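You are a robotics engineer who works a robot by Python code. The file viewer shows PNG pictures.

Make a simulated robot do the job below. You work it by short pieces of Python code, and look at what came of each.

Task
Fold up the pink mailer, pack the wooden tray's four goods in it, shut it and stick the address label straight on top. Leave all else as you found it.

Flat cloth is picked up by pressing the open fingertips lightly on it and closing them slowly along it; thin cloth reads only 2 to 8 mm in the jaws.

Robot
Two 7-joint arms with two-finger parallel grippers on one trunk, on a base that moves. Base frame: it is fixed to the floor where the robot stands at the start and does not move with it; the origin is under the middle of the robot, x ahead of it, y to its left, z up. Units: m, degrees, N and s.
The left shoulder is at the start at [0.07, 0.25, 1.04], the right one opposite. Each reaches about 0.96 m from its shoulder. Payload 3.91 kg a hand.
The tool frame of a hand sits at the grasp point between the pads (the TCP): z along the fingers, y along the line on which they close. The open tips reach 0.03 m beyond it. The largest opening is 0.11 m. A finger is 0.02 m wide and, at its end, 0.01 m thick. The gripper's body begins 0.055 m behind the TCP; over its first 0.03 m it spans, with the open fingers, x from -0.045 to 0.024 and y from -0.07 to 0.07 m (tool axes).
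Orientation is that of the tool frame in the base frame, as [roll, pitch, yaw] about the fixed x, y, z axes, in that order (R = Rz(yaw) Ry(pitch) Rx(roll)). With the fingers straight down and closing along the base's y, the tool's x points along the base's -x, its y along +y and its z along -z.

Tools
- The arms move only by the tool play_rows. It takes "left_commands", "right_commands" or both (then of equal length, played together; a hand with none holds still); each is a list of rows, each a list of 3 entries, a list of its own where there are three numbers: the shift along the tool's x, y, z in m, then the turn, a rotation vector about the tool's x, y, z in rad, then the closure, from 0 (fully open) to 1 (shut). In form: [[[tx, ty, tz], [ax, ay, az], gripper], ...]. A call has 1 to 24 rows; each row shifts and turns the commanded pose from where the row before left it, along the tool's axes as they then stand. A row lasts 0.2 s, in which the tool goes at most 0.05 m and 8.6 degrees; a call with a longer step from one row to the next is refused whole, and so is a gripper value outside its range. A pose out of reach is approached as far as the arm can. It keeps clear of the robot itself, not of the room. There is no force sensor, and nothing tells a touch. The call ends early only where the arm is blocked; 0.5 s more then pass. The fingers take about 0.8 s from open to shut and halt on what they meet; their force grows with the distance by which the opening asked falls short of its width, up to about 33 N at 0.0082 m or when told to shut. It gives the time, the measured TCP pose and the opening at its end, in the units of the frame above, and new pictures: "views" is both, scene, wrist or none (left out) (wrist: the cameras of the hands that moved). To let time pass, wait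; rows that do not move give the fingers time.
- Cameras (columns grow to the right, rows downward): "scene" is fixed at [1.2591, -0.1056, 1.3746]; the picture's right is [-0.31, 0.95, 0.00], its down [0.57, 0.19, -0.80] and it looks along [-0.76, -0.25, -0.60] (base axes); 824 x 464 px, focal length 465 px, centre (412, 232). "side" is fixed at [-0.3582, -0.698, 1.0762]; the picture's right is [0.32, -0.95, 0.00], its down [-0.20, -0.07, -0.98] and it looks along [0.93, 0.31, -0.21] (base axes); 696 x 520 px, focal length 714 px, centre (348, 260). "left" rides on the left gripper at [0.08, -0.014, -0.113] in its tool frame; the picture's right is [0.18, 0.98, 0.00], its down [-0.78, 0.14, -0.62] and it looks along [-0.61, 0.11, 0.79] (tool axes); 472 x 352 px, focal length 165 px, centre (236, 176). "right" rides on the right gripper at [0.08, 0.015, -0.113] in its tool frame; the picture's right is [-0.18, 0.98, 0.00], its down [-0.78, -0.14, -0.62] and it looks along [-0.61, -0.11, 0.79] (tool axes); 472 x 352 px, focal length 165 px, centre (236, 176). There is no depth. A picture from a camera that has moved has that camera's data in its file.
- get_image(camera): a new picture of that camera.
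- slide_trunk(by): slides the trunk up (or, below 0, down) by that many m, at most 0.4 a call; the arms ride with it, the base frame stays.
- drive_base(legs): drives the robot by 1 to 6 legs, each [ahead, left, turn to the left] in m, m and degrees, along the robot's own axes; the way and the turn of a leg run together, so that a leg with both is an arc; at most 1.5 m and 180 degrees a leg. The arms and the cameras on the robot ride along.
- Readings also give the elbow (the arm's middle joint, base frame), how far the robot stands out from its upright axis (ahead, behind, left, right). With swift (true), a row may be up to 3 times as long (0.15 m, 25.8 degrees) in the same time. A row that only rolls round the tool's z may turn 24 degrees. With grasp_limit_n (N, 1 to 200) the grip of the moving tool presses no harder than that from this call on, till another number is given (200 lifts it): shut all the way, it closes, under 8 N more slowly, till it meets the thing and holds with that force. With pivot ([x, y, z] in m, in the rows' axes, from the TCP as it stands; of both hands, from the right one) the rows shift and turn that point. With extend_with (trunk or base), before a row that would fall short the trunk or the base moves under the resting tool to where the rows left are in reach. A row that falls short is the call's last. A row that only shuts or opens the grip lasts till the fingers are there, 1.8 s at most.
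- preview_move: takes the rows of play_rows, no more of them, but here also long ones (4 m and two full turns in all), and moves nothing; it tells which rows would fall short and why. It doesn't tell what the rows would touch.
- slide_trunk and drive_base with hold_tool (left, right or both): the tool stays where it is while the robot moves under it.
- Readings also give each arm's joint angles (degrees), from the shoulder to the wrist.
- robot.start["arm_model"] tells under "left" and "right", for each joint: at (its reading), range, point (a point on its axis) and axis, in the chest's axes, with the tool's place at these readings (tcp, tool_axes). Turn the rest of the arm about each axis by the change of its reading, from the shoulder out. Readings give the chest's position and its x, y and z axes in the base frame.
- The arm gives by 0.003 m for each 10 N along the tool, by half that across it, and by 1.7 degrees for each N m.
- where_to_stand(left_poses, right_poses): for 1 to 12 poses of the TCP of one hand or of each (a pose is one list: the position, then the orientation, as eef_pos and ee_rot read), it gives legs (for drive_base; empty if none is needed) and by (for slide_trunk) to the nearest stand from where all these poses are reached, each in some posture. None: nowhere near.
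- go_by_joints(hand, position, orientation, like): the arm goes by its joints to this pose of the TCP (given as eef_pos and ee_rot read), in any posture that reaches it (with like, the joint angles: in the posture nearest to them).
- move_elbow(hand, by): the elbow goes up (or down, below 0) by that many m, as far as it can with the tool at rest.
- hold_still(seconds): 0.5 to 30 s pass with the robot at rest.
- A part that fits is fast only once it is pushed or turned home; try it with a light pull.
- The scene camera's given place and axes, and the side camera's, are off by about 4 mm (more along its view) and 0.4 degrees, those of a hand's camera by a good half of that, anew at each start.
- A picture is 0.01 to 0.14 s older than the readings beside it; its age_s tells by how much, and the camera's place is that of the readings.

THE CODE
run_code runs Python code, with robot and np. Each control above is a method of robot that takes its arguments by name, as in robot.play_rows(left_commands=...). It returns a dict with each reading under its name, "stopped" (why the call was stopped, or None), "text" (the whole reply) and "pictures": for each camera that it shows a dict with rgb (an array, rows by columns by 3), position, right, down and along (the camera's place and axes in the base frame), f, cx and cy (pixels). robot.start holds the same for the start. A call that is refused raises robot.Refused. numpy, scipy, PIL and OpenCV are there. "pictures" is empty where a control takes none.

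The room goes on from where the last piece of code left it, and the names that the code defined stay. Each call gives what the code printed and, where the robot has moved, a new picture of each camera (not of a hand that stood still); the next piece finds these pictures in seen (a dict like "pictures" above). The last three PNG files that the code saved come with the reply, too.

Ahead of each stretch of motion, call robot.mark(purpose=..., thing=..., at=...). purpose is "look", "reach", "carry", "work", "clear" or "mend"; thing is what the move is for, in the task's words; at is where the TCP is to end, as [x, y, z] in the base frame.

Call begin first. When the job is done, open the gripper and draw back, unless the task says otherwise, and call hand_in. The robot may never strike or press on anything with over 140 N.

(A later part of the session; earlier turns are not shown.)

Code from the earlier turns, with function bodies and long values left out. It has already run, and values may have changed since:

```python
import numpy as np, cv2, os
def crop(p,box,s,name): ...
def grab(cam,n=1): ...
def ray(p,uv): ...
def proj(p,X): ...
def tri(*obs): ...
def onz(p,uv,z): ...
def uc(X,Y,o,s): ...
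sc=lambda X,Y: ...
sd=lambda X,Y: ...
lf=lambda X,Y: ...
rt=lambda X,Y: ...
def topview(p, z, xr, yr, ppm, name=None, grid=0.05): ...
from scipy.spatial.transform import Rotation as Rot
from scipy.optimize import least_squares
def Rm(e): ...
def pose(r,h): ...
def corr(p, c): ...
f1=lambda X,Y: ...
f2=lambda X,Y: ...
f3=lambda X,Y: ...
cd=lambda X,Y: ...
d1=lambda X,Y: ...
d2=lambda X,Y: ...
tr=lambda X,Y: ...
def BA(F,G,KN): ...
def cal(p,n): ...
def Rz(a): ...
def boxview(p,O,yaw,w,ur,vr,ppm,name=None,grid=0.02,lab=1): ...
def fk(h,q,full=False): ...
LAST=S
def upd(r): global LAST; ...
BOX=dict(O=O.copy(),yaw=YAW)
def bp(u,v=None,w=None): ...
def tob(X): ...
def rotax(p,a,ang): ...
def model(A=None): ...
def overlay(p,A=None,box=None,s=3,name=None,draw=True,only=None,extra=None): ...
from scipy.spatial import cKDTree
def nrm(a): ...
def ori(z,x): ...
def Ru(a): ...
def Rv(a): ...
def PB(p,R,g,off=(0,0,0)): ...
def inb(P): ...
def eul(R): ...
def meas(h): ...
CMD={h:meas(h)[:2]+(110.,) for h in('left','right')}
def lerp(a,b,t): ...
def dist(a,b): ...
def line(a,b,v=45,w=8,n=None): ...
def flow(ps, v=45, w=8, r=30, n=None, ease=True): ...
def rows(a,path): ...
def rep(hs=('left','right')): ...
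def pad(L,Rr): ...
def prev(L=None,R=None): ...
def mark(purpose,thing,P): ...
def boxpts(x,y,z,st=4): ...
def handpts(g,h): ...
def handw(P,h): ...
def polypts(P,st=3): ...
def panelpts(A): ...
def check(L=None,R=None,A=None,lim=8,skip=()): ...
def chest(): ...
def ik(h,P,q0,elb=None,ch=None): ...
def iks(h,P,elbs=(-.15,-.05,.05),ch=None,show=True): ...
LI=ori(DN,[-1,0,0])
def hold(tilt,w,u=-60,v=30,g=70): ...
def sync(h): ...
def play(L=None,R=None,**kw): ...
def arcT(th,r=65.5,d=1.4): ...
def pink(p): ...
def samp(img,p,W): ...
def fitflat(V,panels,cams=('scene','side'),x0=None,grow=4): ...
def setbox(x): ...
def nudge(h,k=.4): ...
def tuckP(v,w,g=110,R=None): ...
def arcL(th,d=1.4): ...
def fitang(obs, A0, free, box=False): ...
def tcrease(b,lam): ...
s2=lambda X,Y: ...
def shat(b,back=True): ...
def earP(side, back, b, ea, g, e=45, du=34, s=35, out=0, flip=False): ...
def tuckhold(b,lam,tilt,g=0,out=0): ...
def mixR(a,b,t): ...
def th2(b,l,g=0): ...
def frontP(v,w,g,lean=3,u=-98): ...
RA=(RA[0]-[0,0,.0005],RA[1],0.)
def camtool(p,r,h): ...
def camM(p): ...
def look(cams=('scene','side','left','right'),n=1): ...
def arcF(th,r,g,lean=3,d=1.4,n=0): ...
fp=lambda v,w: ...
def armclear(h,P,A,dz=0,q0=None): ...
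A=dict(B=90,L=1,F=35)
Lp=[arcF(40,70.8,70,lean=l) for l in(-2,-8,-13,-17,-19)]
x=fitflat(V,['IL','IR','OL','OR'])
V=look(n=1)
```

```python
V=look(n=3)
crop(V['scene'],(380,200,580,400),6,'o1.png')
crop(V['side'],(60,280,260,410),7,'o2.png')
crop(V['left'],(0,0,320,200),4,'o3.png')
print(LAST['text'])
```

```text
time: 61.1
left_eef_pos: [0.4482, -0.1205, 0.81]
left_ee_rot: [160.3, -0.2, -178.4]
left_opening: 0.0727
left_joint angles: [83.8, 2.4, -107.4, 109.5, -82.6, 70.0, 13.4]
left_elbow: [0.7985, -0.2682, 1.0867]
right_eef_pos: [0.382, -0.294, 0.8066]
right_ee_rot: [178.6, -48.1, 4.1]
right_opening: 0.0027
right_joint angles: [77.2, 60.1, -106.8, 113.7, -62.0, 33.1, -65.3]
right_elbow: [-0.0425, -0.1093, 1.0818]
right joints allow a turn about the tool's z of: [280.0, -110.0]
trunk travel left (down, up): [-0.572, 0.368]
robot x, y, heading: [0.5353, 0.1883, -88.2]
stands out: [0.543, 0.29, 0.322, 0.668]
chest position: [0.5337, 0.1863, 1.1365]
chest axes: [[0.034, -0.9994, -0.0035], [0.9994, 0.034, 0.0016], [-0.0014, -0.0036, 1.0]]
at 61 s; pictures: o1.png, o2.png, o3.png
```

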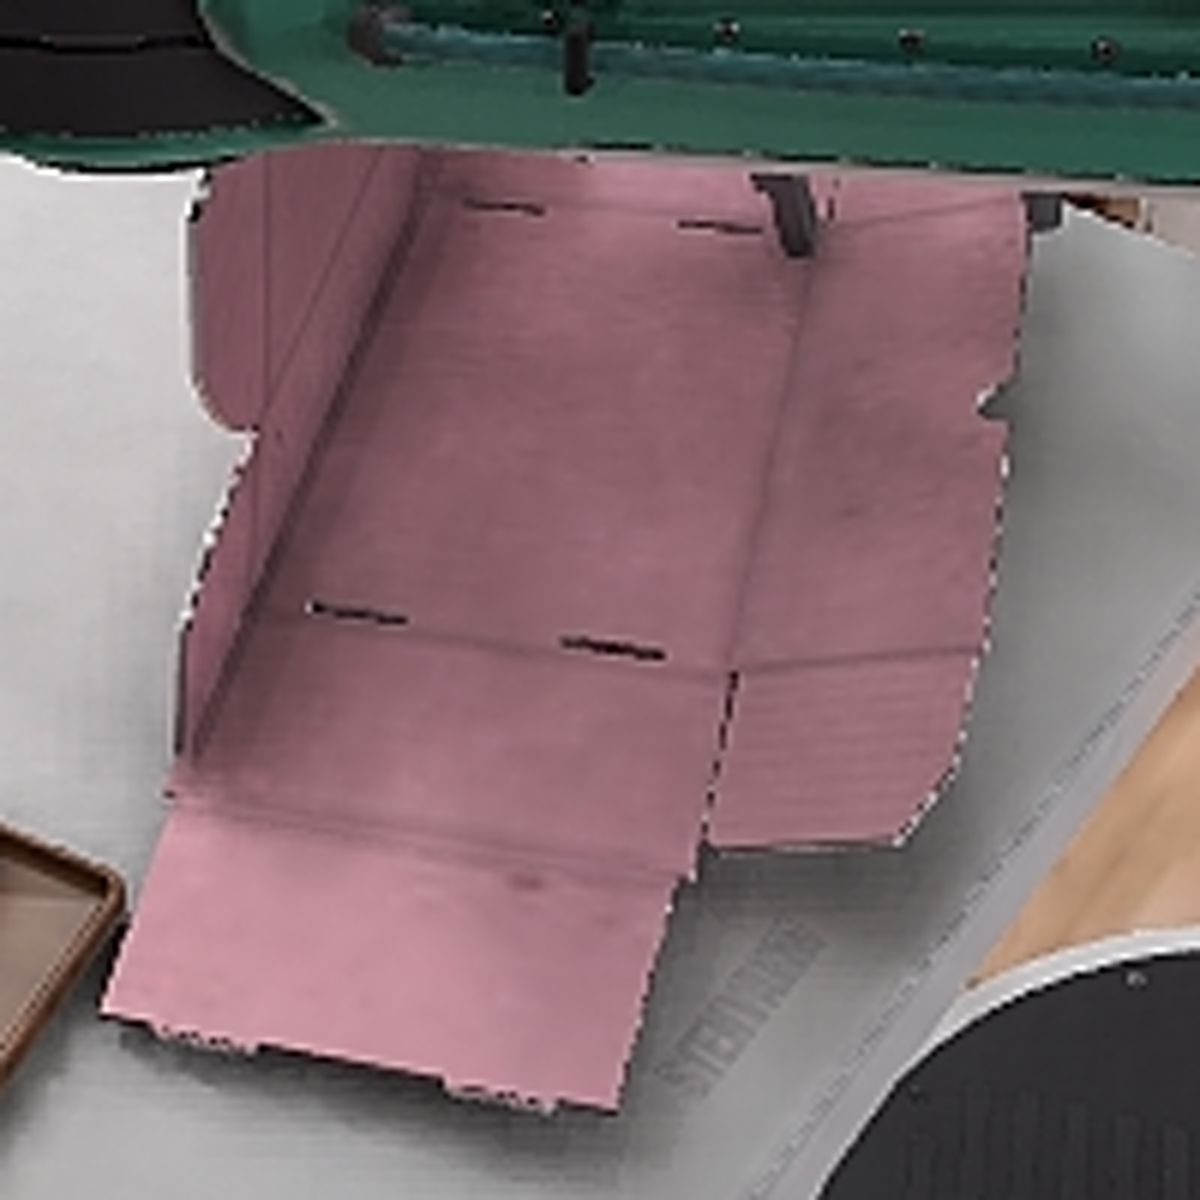

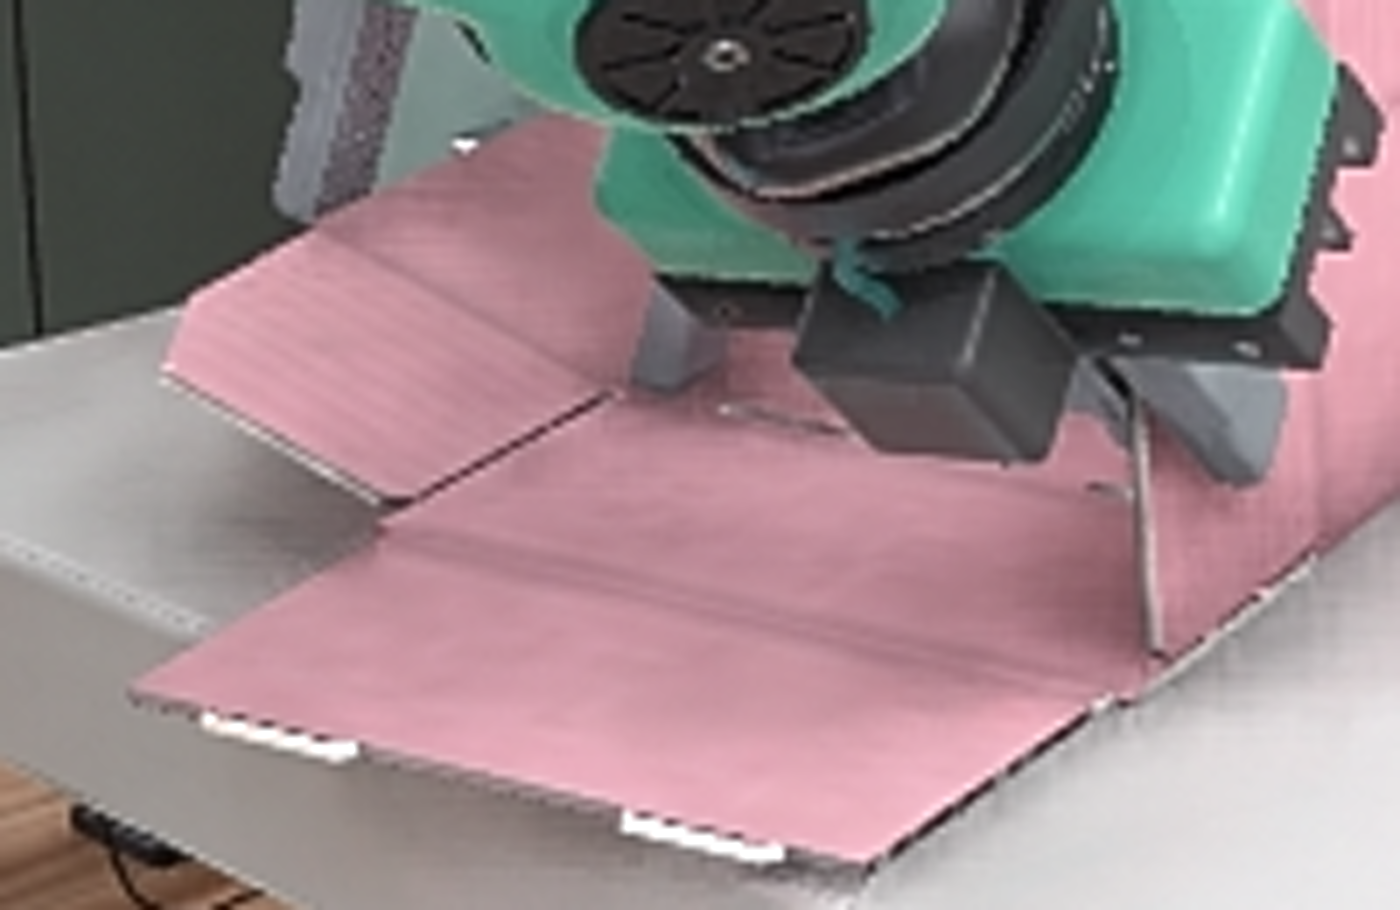

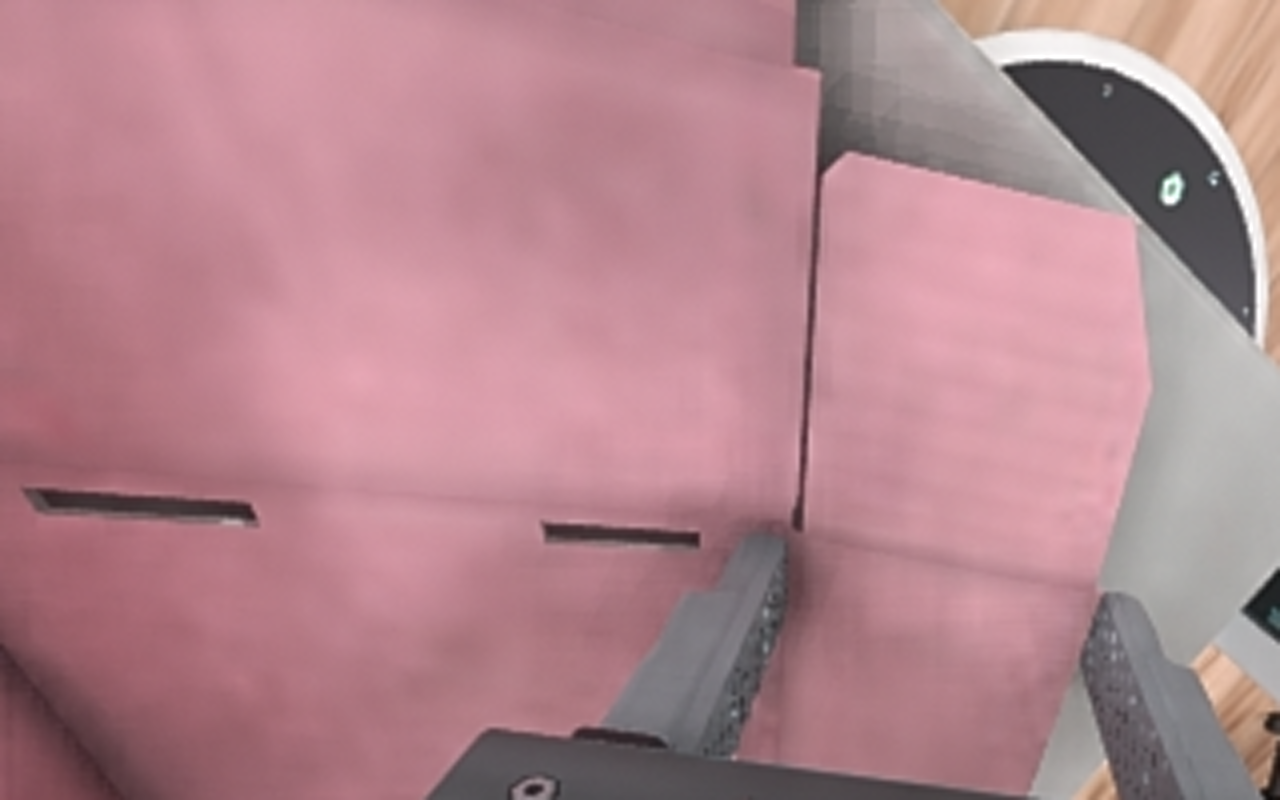

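```python
M0=model()
def _fr(P):
    e1=nrm(P[1]-P[0]);n=nrm(np.cross(e1,P[2]-P[0]));return np.stack([e1,np.cross(n,e1),n],1)
def ppt(M,k,uv):
    a=M0[k];b=M[k];return (np.array([uv[0],uv[1],uv[2] if len(uv)>2 else 0.])-a[0])@_fr(a)@_fr(b).T+b[0]
def fit6(obs,A0,free,dof=6,apply=False):
    def res(x):
        A={**A0,**dict(zip(free,x[6:]))};M=model(A);r=[];R=Rot.from_rotvec(np.radians(x[3:6])).as_matrix()
        for p,px,k,uv in obs: r+=list(proj(p,bp(R@ppt(M,k,uv)+x[:3]))-px)
        pr=[0,0,0,0,0,0] if dof==6 else ([0,0,1e2,1e2,1e2,0] if dof==3 else [1e2]*6)
        return r+list(np.array(pr)*x[:6])
    o=least_squares(res,[0]*6+[A0.get(k,0) for k in free],loss='soft_l1')
    A={**A0,**dict(zip(free,o.x[6:]))}
    print('t',np.round(o.x[:3],1),'rot',np.round(o.x[3:6],2),{k:round(float(A[k]),1) for k in free},'\nres',np.round(o.fun[:-6],1))
    if apply: BOX['O']=bp(o.x[0],o.x[1],0);BOX['yaw']+=o.x[5]
    return A,o.x[:6]
a=lambda X,Y:(V['scene'],uc(X,Y,(380,200),6));b=lambda X,Y:(V['side'],uc(X,Y,(60,280),7));c=lambda X,Y:(V['left'],uc(X,Y,(0,0),4))
obs=[(*a(503,207),'base',(-109.3,-39.5)),(*a(720,228),'base',(-109.3,39.5)),(*a(357,613),'base',(109.3,-39.5)),(*a(614,649),'base',(109.3,39.5)),
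(*a(734,671),'base',(113.3,76.5)),(*a(978,648),'F',(113.3,149)),(*a(103,1010),'IL',(271.5,-69)),(*a(617,1103),'IL',(271.5,69)),
(*b(615,394),'base',(-113.3,76.5)),(*b(310,229),'F',(-113.3,149)),(*b(130,689),'IR',(-271.5,69)),(*b(866,862),'IR',(-271.5,-69)),
(*c(798,529),'base',(-113.3,76.5)),(*c(620,533),'base',(-109.3,39.5)),(*c(140,506),'base',(-109.3,-39.5)),(*c(1099,585),'F',(-113.3,149)),(*c(820,71),'OR',(-192,75))]
A,x6=fit6(obs,dict(F=17),['F','OL','OR'])
R=Rot.from_rotvec(np.radians(x6[3:])).as_matrix()
for k,uv in(('base',(-113,-75)),('base',(113,-75)),('base',(-113,75)),('base',(113,75)),('F',(-113,149)),('IL',(271,-69)),('IR',(-271,-69))): print(k,uv,np.round(R@ppt(model(A),k,uv)+x6[:3],1))
m=inb(meas('left'));print([np.round(m[0]+m[1]@[0,y,30],1) for y in(46,36,-36,-46)])
```

```text
t [ 0.4 -8.1  7.5] rot [ 5.33 -0.64 -0.83] {'F': 17.0, 'OL': 0.1, 'OR': 1.0} 
res [ 0.2 -0.3  0.  -0.3  0.2 -0.6 -0.2 -0.6  0.2  0.2  0.6  0.7 -0.4 -0.4 -0.2  0.4  0.3  0.3  0.7  0.1 -0.7 -0.1  0.   0.1 -0.2  0.1  0.8  0.5  0.9
  0.  -0.1  0.7 -1.9 -1.5]
base (-113, -75) [-113.7  -81.1   -0.6]
base (113, -75) [112.3 -84.5   1.7]
base (-113, 75) [-111.6   68.3   13.3]
base (113, 75) [114.4  64.9  15.7]
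F (-113, 149) [-110.8  136.3   41.4]
IL (271, -69) [270.4 -80.9   4.2]
IR (-271, -69) [-271.5  -73.     1. ]
[array([-100.9,  145.3,   44.8]), array([-101. ,  135.8,   41.4]), array([-101.6,   68.1,   17.1]), array([-101.7,   58.6,   13.7])]
at 61 s; pictures: none, as the robot has not moved
```

```python
def about(P,off,Rb):
    p,R,g=inb(P);return PB(p+R@np.array(off,float),Rb@R,g,off=off)
Lp=[about(CMD['left'],(0,35,30),Ru(a)) for a in(3,6,8)]
mark('mend','pink mailer (press the front crease down)',Lp[-1])
play(Lp);rep(['right'])
V=look(n=1)
overlay(V['side'],dict(B=90,L=1,F=35),box=(30,220,330,410),s=4,name='o1.png');
```

```text
left tcp [-102.4   85.5   51.7] err [-0.4 -3.5 -0.6] ang 0.3 open 70.6 q [  81    4 -106  105  -76   71    6] elb [250 -66 316]
right tcp [-172.4  -71.3   53.3] err [0.2 4.8 0. ] ang 1.5 open 1.9 q [  76   60 -106  113  -60   36  -68] elb [-587  120  326]
at 62 s; pictures: scene, right, left, side, o1.png
```

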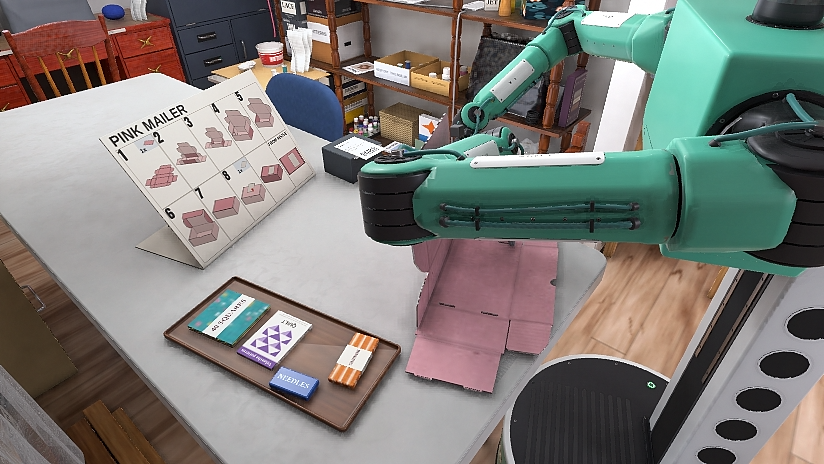

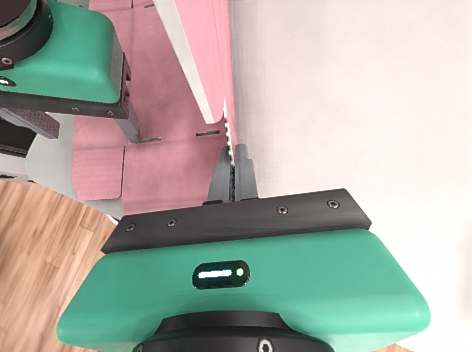

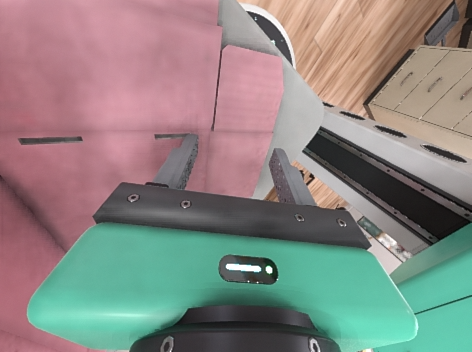

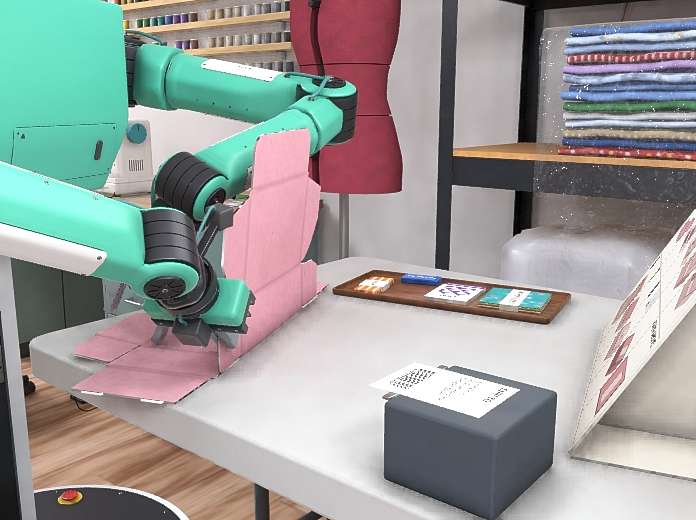

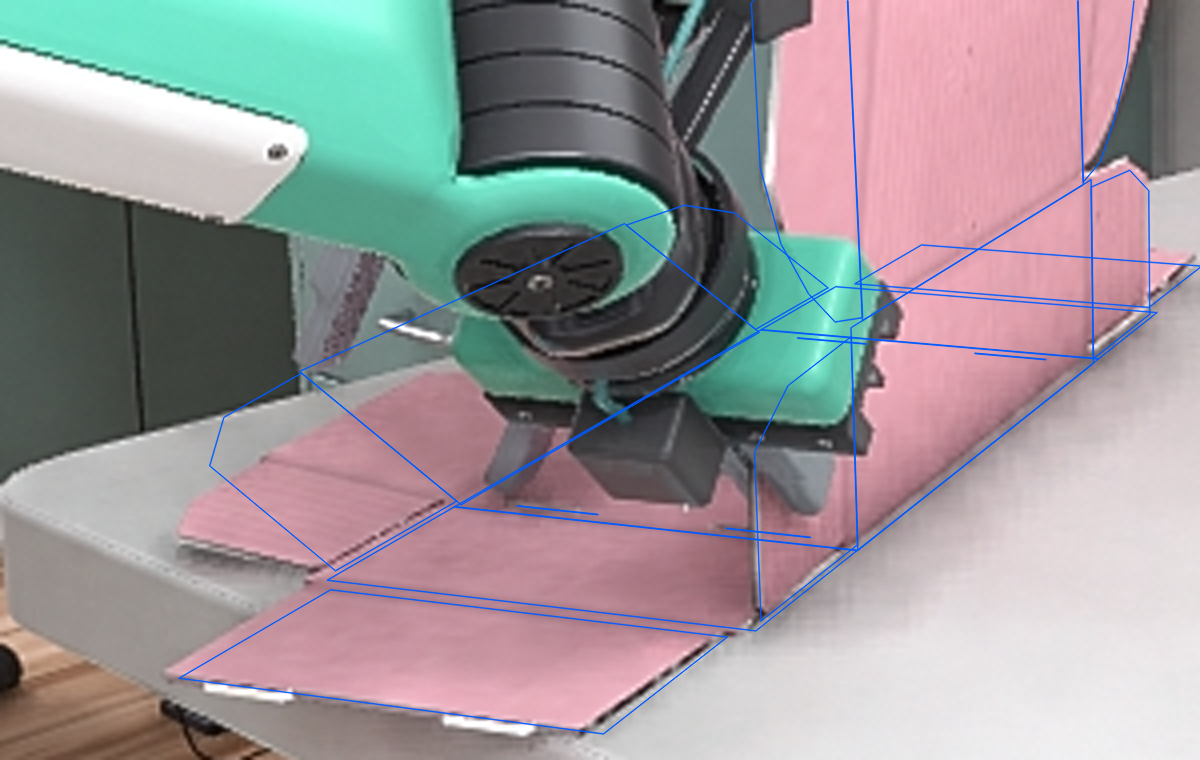

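```python
sync('left');sync('right')
def frontP(v,w,g,lean=3,u=-102,m=0): return PB((u,v,w),Ru(-lean)@LI,g,off=(0,g/2,30-m))
p,R_,_=inb(CMD['right']);RA2=PB(p+[0,0,-.8],inb(RA)[1],0)
Lp=flow([CMD['left'],frontP(152,40,90,lean=-12),frontP(164,14,110,lean=1.3)],v=20,w=7,r=15)
mark('mend','pink mailer (front wall edge again)',Lp[-1])
play(Lp,line(CMD['right'],RA2,n=2))
V=look(n=2)
x=fitflat(V,['IL','IR','OL','OR'],x0=[1,7,0]);setbox(x)
overlay(V['side'],dict(B=90,L=1,F=3),box=(30,220,330,410),s=4,name='o1.png');
overlay(V['left'],dict(B=90,L=1,F=3),box=(0,0,340,200),s=4,name='o2.png');
```

```text
left tcp [-101.5  109.3   45.3] err [ 0.5 -0.4  0.1] ang 0.4 open 109.5 q [  90   -6 -114  118 -104   70   37] elb [189 -69 377]
right tcp [-171.1  -70.4   54.2] err [1.3 1.  1.7] ang 0.7 open 1.9 q [  77   60 -107  114  -61   35  -66] elb [-590  118  330]
fit ('scene', 'side') [ 4.79  9.59 -1.1 ] med 0.0315
at 64 s; pictures: scene, left, side, o1.png, o2.png
```

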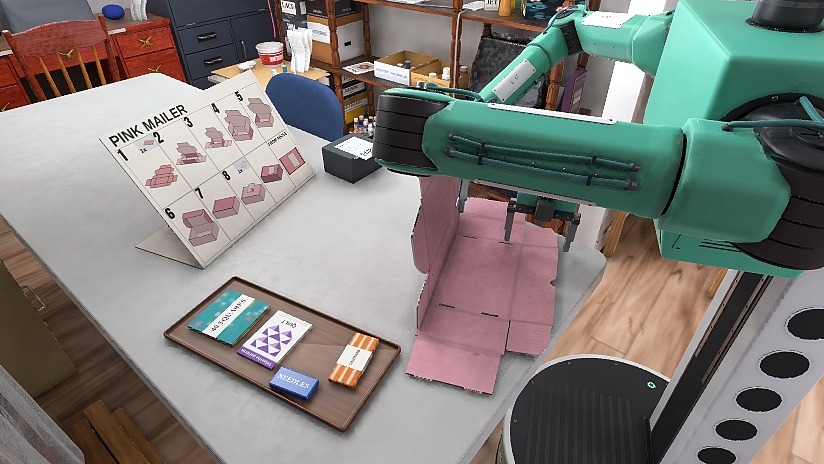

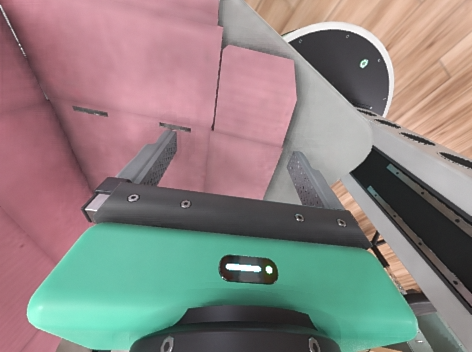

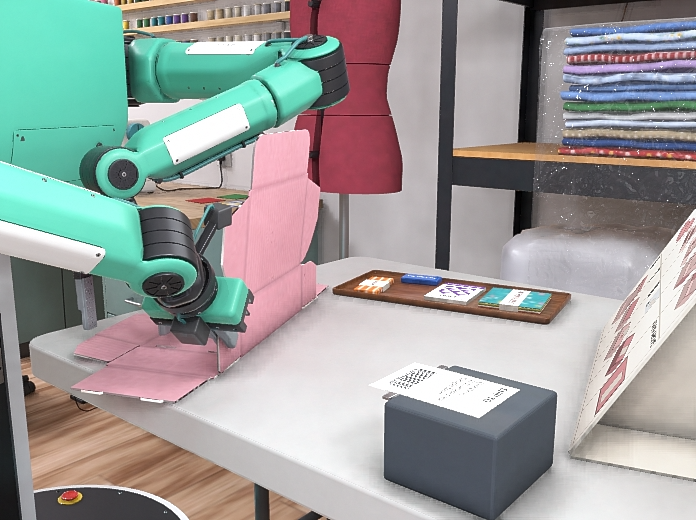

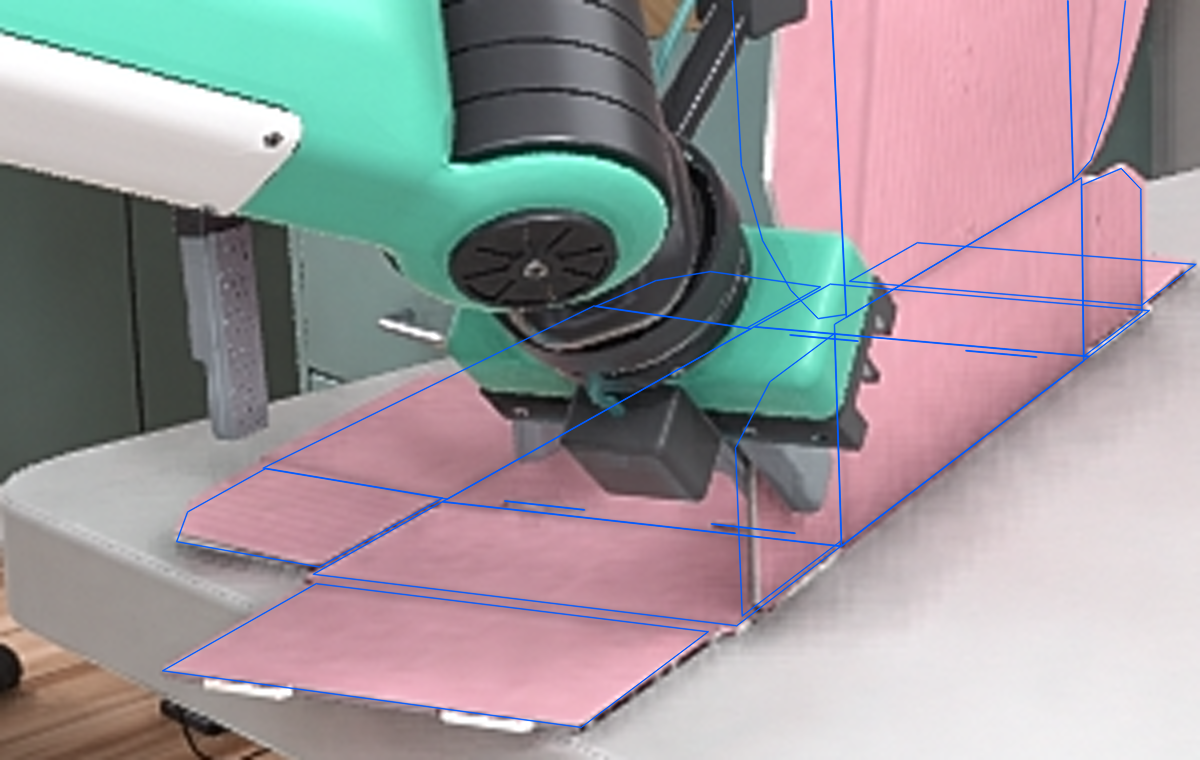

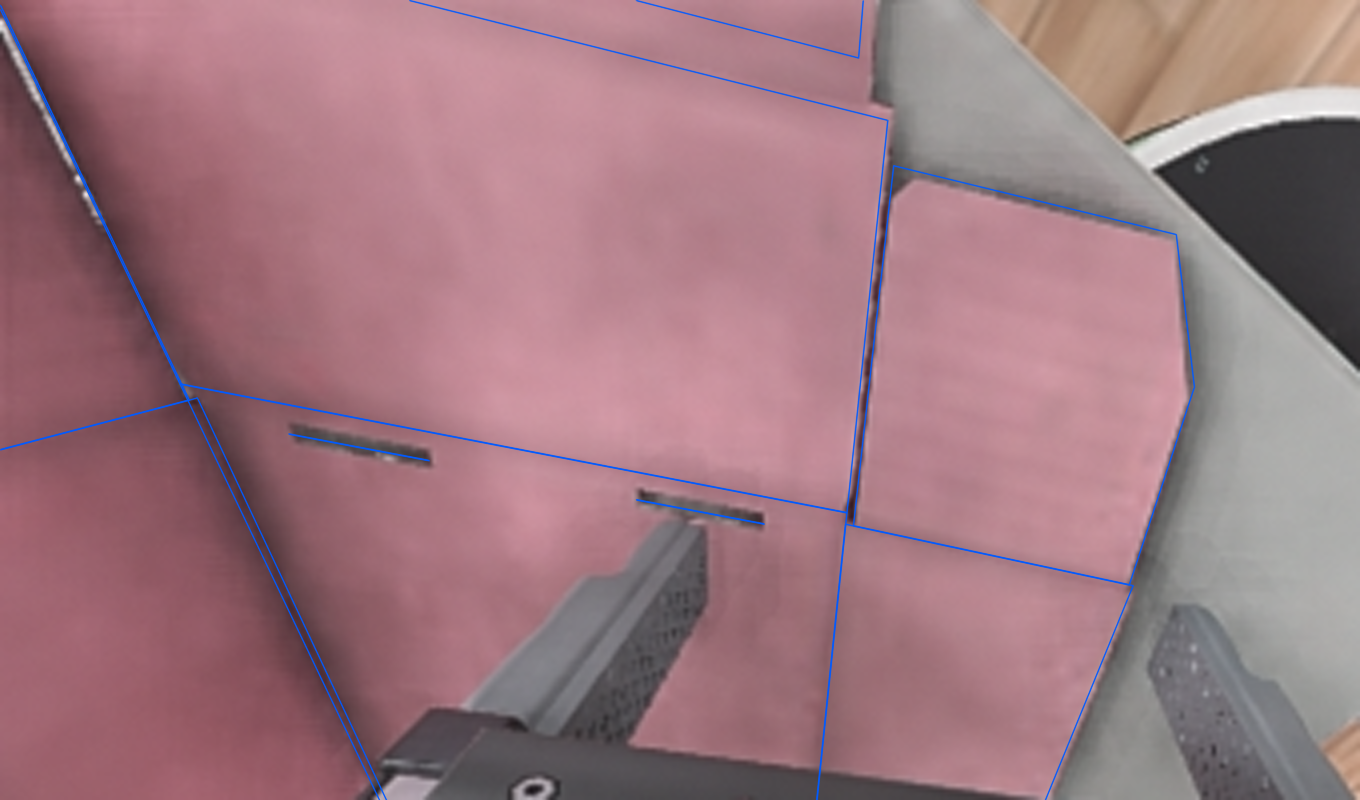

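```python
from scipy.optimize import brentq
nudge('left',.5)
def scoopF(th,i,press,m=6.0,g=110):
    t=np.radians(th);v=75.5+(74-i)*np.cos(t);w=-1.3+74*np.sin(t)
    def low(l):
        p,R,_=inb(frontP(v,w,g,l,m=m));return min((p+R@[0,y,30])[2] for y in(-g/2,-g/2-10))+press
    l=brentq(low,-50,10);return frontP(v,w,g,l,m=m),l
seq=[(3.5,-5,.5),(3.5,0,.7),(3.5,3.5,1),(6,5,1.5),(11,6.5,2),(18,7,2.5),(26,7,3),(34,6.5,3),(41,5.5,2),(46,4.5,1)]
Lp=[scoopF(*s)[0] for s in seq];print([round(scoopF(*s)[1],1) for s in seq])
Lp=line(CMD['left'],Lp[0],n=2)+Lp[1:]
mark('work','pink mailer (fold up the front wall)',Lp[-1])
play(Lp);rep(['right'])
V=look(n=1)
overlay(V['side'],dict(B=90,L=-7,F=46),box=(30,220,330,410),s=4,name='o1.png');
overlay(V['left'],dict(B=90,L=-7,F=46),box=(0,0,340,200),s=4,name='o2.png');
```

```text
[1.2, 1.1, 0.9, -0.9, -4.2, -8.7, -13.6, -18.1, -21.3, -23.3]
left tcp [-102.2   64.9   52.6] err [-0.2  1.2  0.4] ang 0.4 open 108.5 q [  84    4 -108  106  -78   70    7] elb [251 -75 330]
right tcp [-174.3  -79.1   53.6] err [ 0.2 -0.4  1.1] ang 0.4 open 2.2 q [  78   60 -107  114  -62   34  -65] elb [-595  108  328]
at 66 s; pictures: scene, left, side, o1.png, o2.png
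```

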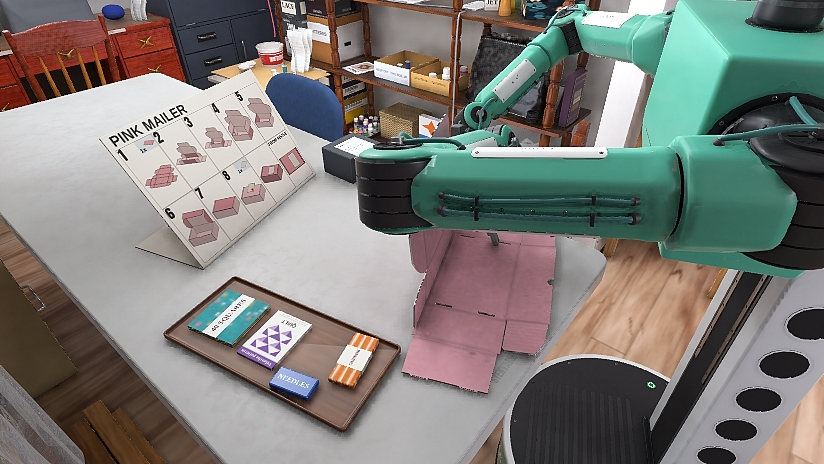

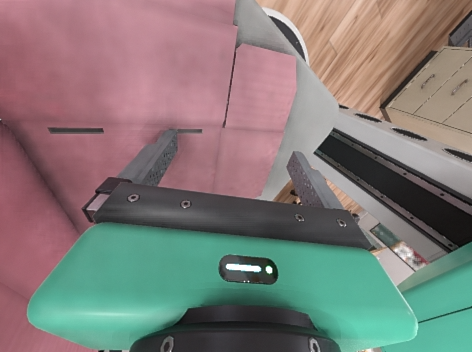

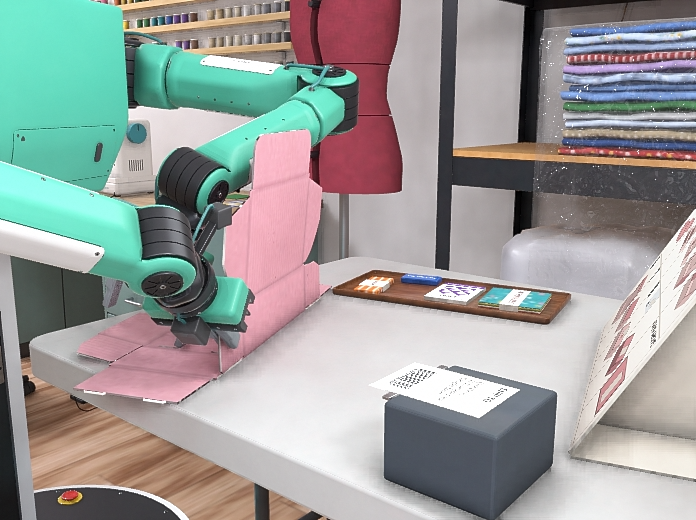

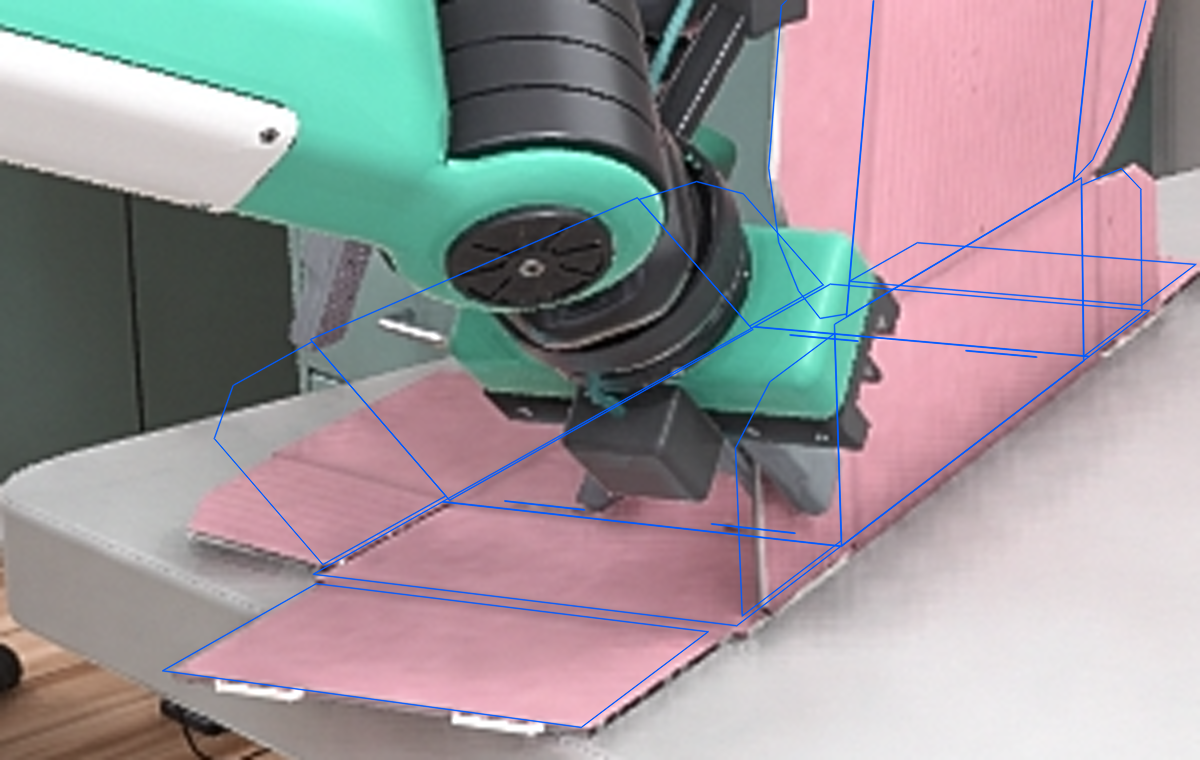

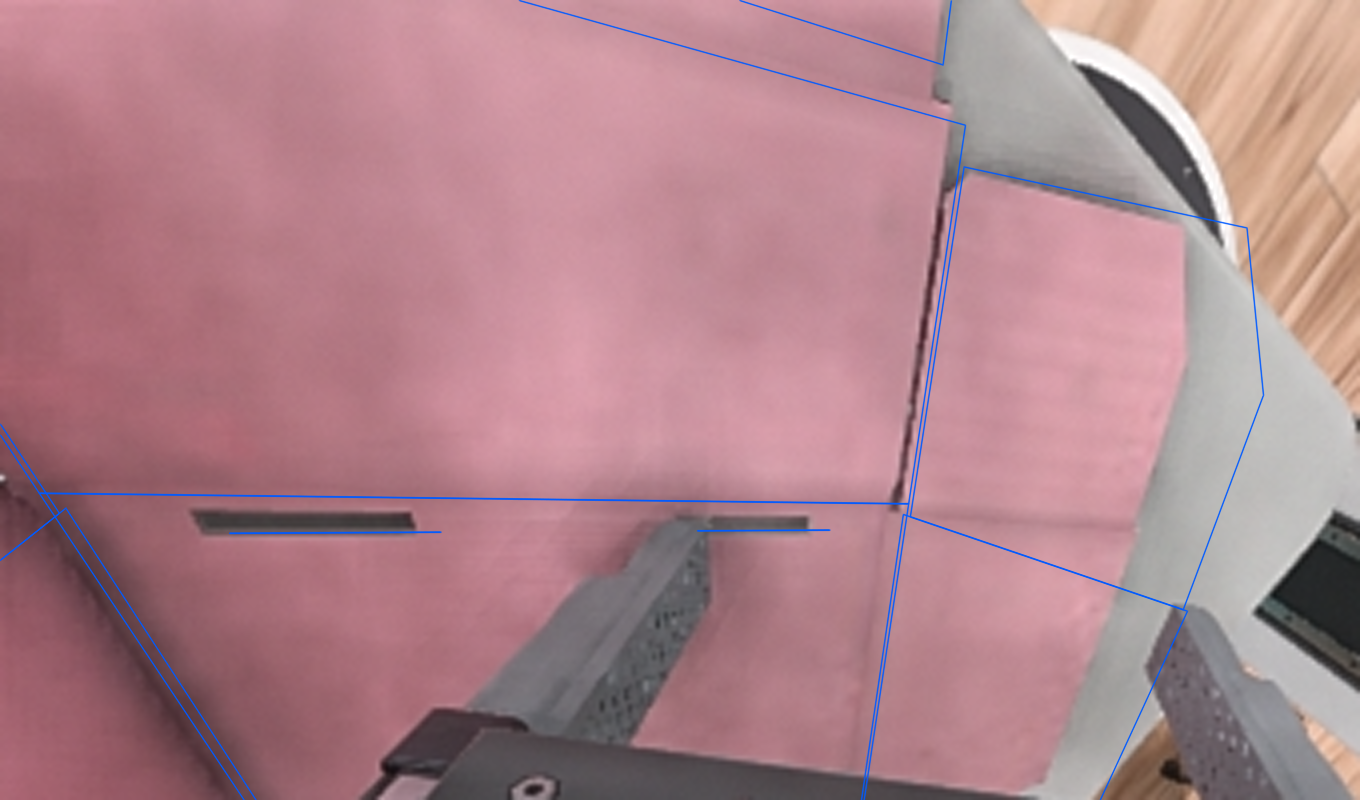

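```python
x=fitflat(V,['IL','IR','OL','OR']);setbox(x)
c=lambda X,Y:(V['left'],uc(X,Y,(0,0),4));b=lambda X,Y:(V['side'],uc(X,Y,(30,220),4))
obs=[(*c(895,508),'base',(-113.3,76.5)),(*c(302,522),'base',(-109.3,-39.5)),(*c(1136,527),'F',(-113.3,149)),(*c(950,105),'OR',(-192,75)),(*c(1184,226),'EFR',(-183,131)),(*b(270,457),'F',(-113.3,149)),(*b(189,531),'EFR',(-183,131))]
A,x6=fit6(obs,dict(F=6),['F'],dof=3)
print(BOX, tob(chest()[0]))
def wallF(tau,F,s=74.,n=0.):
    t,f=np.radians([tau,tau+F]);return np.array([0,-75+150.3*np.cos(t)+s*np.cos(f)+n*np.sin(f),-1.3+150.3*np.sin(t)+s*np.sin(f)-n*np.cos(f)])
def handF(psi,rho):
    ps,r=np.radians([psi,rho]);ph=np.array([0,np.cos(ps),np.sin(ps)]);z=-(np.cos(r)*ph+np.sin(r)*np.array([1.,0,0]));y=np.array([0,np.sin(ps),-np.cos(ps)])
    return np.stack([np.cross(y,z),y,z],1)
F0=6.0
def liftF(tau,lean,m,rho,i,u,g): return PB(wallF(tau,F0,74-i,1.35)+[u,0,0],handF(90-lean,rho),g,off=(0,g/2,30-m))
seq=[(0,14,5.5,0,-5,-98,40),(0,14,5.5,0,0,-98,40),(0,14,5.5,0,2.5,-98,40),(1.5,16,5.5,0,3,-98,40),(4.5,20,5.5,0,3,-98,40),(8.5,25,5.5,0,3,-98,40),(13.5,31,5.5,0,3,-98,40),(19,37,7,0,2,-98,40),(23,42,14,5,1,-95,40),(27,46,23,11.5,0,-90,40),(30,49,32,18.5,0,-83,34),(32,51,40,25.5,0,-76,27),(32,52,46,32,0,-69,20),(32,52,48,36,0,-65,14)]
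L2=[liftF(*s) for s in seq]
Lp=flow([CMD['left'],frontP(166,34,75,lean=-2,u=-99),liftF(0,14,5.5,0,-9,-98,40)],v=20,w=7,r=12)+L2
print([tuple(np.round(dist(a,b),1)) for a,b in zip(Lp[:-1],Lp[1:])])
check(Lp[:-12],None,dict(B=90,L=-7,F=6),lim=6,skip=('EBR',));prev(Lp)
m=inb(L2[1]);print([np.round(m[0]+m[1]@[0,y,30],1) for y in(20,30)])
for P in(L2[7],L2[10],L2[-1]): armclear('left',P,dict(B=90,L=-7));print(np.round(tob(P[0]-.19*P[1][:,2])))
```

```text
fit ('scene', 'side') [ 5.15  4.72 -1.52] med 0.0448
t [-2.  -1.2 -0. ] rot [-0.    0.   -0.32] {'F': 6.6} 
res [ 0.2  1.1  0.4 -0.  -0.1  0.5  0.2 -1.3 -0.6 -0.1  1.2 -0.2 -0.3  0.1]
{'O': array([ 0.5556, -0.2076,  0.7525]), 'yaw': np.float64(1.1331624889681549)} [-15.2167 394.1728 381.5   ]
[(np.float64(17.7), np.float64(6.2)), (np.float64(17.7), np.float64(6.2)), (np.float64(14.8), np.float64(6.2)), (np.float64(12.0), np.float64(6.2)), (np.float64(12.7), np.float64(6.2)), (np.float64(6.4), np.float64(3.1)), (np.float64(4.0), np.float64(0.0)), (np.float64(5.0), np.float64(0.0)), (np.float64(2.5), np.float64(0.0)), (np.float64(6.2), np.float64(2.0)), (np.float64(12.4), np.float64(4.0)), (np.float64(16.1), np.float64(5.0)), (np.float64(19.5), np.float64(6.0)), (np.float64(20.0), np.float64(6.0)), (np.float64(12.8), np.float64(7.1)), (np.float64(14.6), np.float64(7.6)), (np.float64(11.0), np.float64(7.6)), (np.float64(7.9), np.float64(7.3)), (np.float64(6.1), np.float64(6.6)), (np.float64(3.7), np.float64(4.0))]
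clear: {'L-R': (42.3, 0), ('L', 'f+', 'table'): (-0.2, 8), ('L', 'f-', 'base'): (5.4, 0), ('L', 'f+', 'F'): (1.1, 8), ('L', 'f+', 'EFR'): (5.9, 8)}
preview: left hand would fall short: row 13, 14, 15, 16 (row 13: the arm would meet the robot's body; short by 0.011 m and 3.0 degrees; the last pose is in reach with the trunk moved by 0.1 m; with extend_with the robot looks for a place from which the rows are in reach)
[array([-98. , 147.7,  -0.2]), array([-98. , 157.4,  -2.7])]
left [  83  -15 -111  129 -128  111   55] err 0.0 elb [118 -47 330] fore 26 upper 14
[-98. 245. 259.]
left [  84   -7 -117  139 -157  108   48] err 0.0 elb [177 -61 330] fore 51 upper 41
[-23. 239. 246.]
left [ 112  -23 -135  142 -164   89   83] err 12.6 elb [ 73 -12 506] fore 160 upper 175
[ 36. 217. 214.]
at 66 s; pictures: scene, side
```

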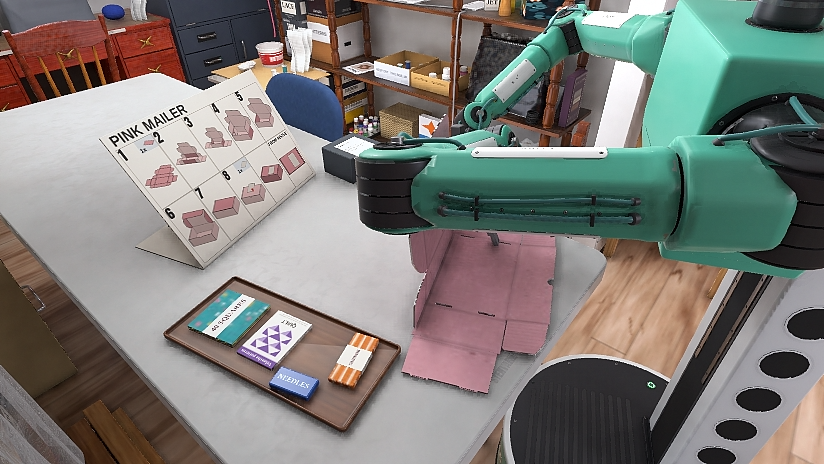

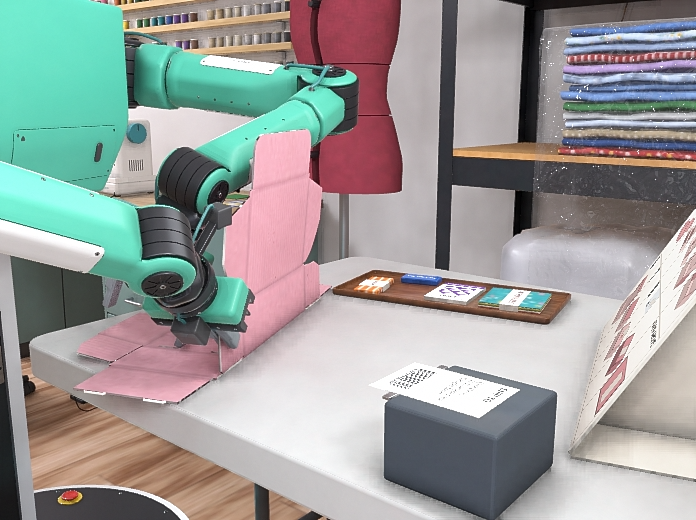

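```python
c,Rc=chest()
def foldF(tau,F,rho=36,u=-65,g=0): return PB(wallF(tau,F)+[u,0,0],handF(tau+F,rho),g,off=(0,0,30-48))
tests=[('left',L2[1]),('left',L2[7]),('left',L2[-1]),('left',foldF(0,105)),('right',RA),('right',earP(-1,1,85,90,0,e=55)),('right',earP(-1,1,85,135,0,e=55))]
for back in(.12,.18):
    ch=(c-Rc[:,0]*back,Rc);print(back)
    for h,P in tests: iks(h,P,(-.05,),ch)
```

```text
0.12
left [  84    1 -111  113 -118   79   27] err 0.0 [231  54 331]
left [  83   -1 -107  122 -135  101   34] err 0.0 [212  55 331]
left [  40   25  -71  131 -164   69  -22] err 23.8 [391 212 102]
left [  83   23 -109  104  -75   38  -18] err 0.0 [379  81 331]
right [  80   48 -107   91  -44   43  -80] err 0.0 [-545  163  330]
right [  82   34 -107  117 -137   75   95] err 0.0 [-468  103  330]
right [  83   16 -106  100 -121   98  133] err 0.0 [-353   57  330]
0.18
left [  84    4 -109  106 -116   77   18] err 0.0 [248 114 331]
left [  83    3 -105  116 -136   96   26] err 0.0 [241 114 331]
left [  36   23  -63  124 -164   64  -31] err 11.2 [376 287  82]
left [  83   21 -108   93  -65   42  -30] err 0.0 [365 136 331]
right [  81   41 -107   77  -37   48  -86] err 0.0 [-509  191  330]
right [  82   32 -104  107 -133   71   88] err 0.0 [-458  157  330]
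right [  83   15 -105   90 -121   94  124] err 0.0 [-342  115  330]
at 66 s; pictures: none, as the robot has not moved
```

```python
BOX['O']=bp(-1.2,-1.0,0);BOX['yaw']-=.2;F0=6.5
Lp=flow([CMD['left'],frontP(166,34,75,lean=-2,u=-99),liftF(0,14,5.5+0,0,-13,-98,40)],v=20,w=7,r=12)
Lp[-1]=(Lp[-1][0]+[0,0,.005],)+Lp[-1][1:]
Lp[-2]=(Lp[-2][0]+[0,0,.003],)+Lp[-2][1:]
mark('mend','pink mailer (front wall edge, to pinch the wall)',Lp[-1])
play(Lp)
r=upd(robot.drive_base(legs=[[-0.15,0,0]],hold_tool='both'));print(r['text']);rep()
V=look(n=2)
x=fitflat(V,['IL','IR','OL','OR']);
overlay(V['side'],dict(B=90,L=-7,F=6.5),box=(30,220,330,410),s=4,name='o1.png');
overlay(V['left'],dict(B=90,L=-7,F=6.5),box=(0,0,340,200),s=4,name='o2.png');
```

```text
left tcp [-98.2 148.9  42.4] err [-0.2  0.5  1.6] ang 0.3 open 39.8 q [  91  -14 -118  125 -116   77   54] elb [128 -52 379]
time: 69.2
left_eef_pos: [0.4541, -0.0616, 0.7945]
left_ee_rot: [-166.0, -0.2, -178.8]
left_opening: 0.0398
left_joint angles: [91.4, -13.5, -118.6, 124.6, -115.6, 76.6, 53.6]
left_elbow: [0.6874, -0.2554, 1.135]
right_eef_pos: [0.3837, -0.2865, 0.8066]
right_ee_rot: [-178.9, -48.2, 3.6]
right_opening: 0.0021
right_joint angles: [76.5, 59.5, -105.8, 112.9, -60.4, 35.3, -66.2]
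right_elbow: [-0.0395, -0.1064, 1.0795]
trunk travel left (down, up): [-0.572, 0.368]
robot x, y, heading: [0.5363, 0.1951, -87.7]
stands out: [0.543, 0.29, 0.32, 0.666]
chest position: [0.5328, 0.1913, 1.1367]
chest axes: [[0.034, -0.9994, -0.0031], [0.9994, 0.034, 0.0019], [-0.0018, -0.0031, 1.0]]
cut short: leg 1
left tcp [-97.9 148.6  42. ] err [0.1 0.2 1.2] ang 0.3 open 39.8 q [  91  -14 -119  125 -116   77   54] elb [132 -49 383]
right tcp [-172.   -75.1   54.1] err [ 0.8 -0.4  1.6] ang 0.8 open 2.1 q [  76   60 -106  113  -60   35  -66] elb [-592  112  327]
fit ('scene', 'side') [ 3.35  9.68 -0.93] med 0.0295
at 69 s; pictures: scene, left, side, o1.png, o2.png
```

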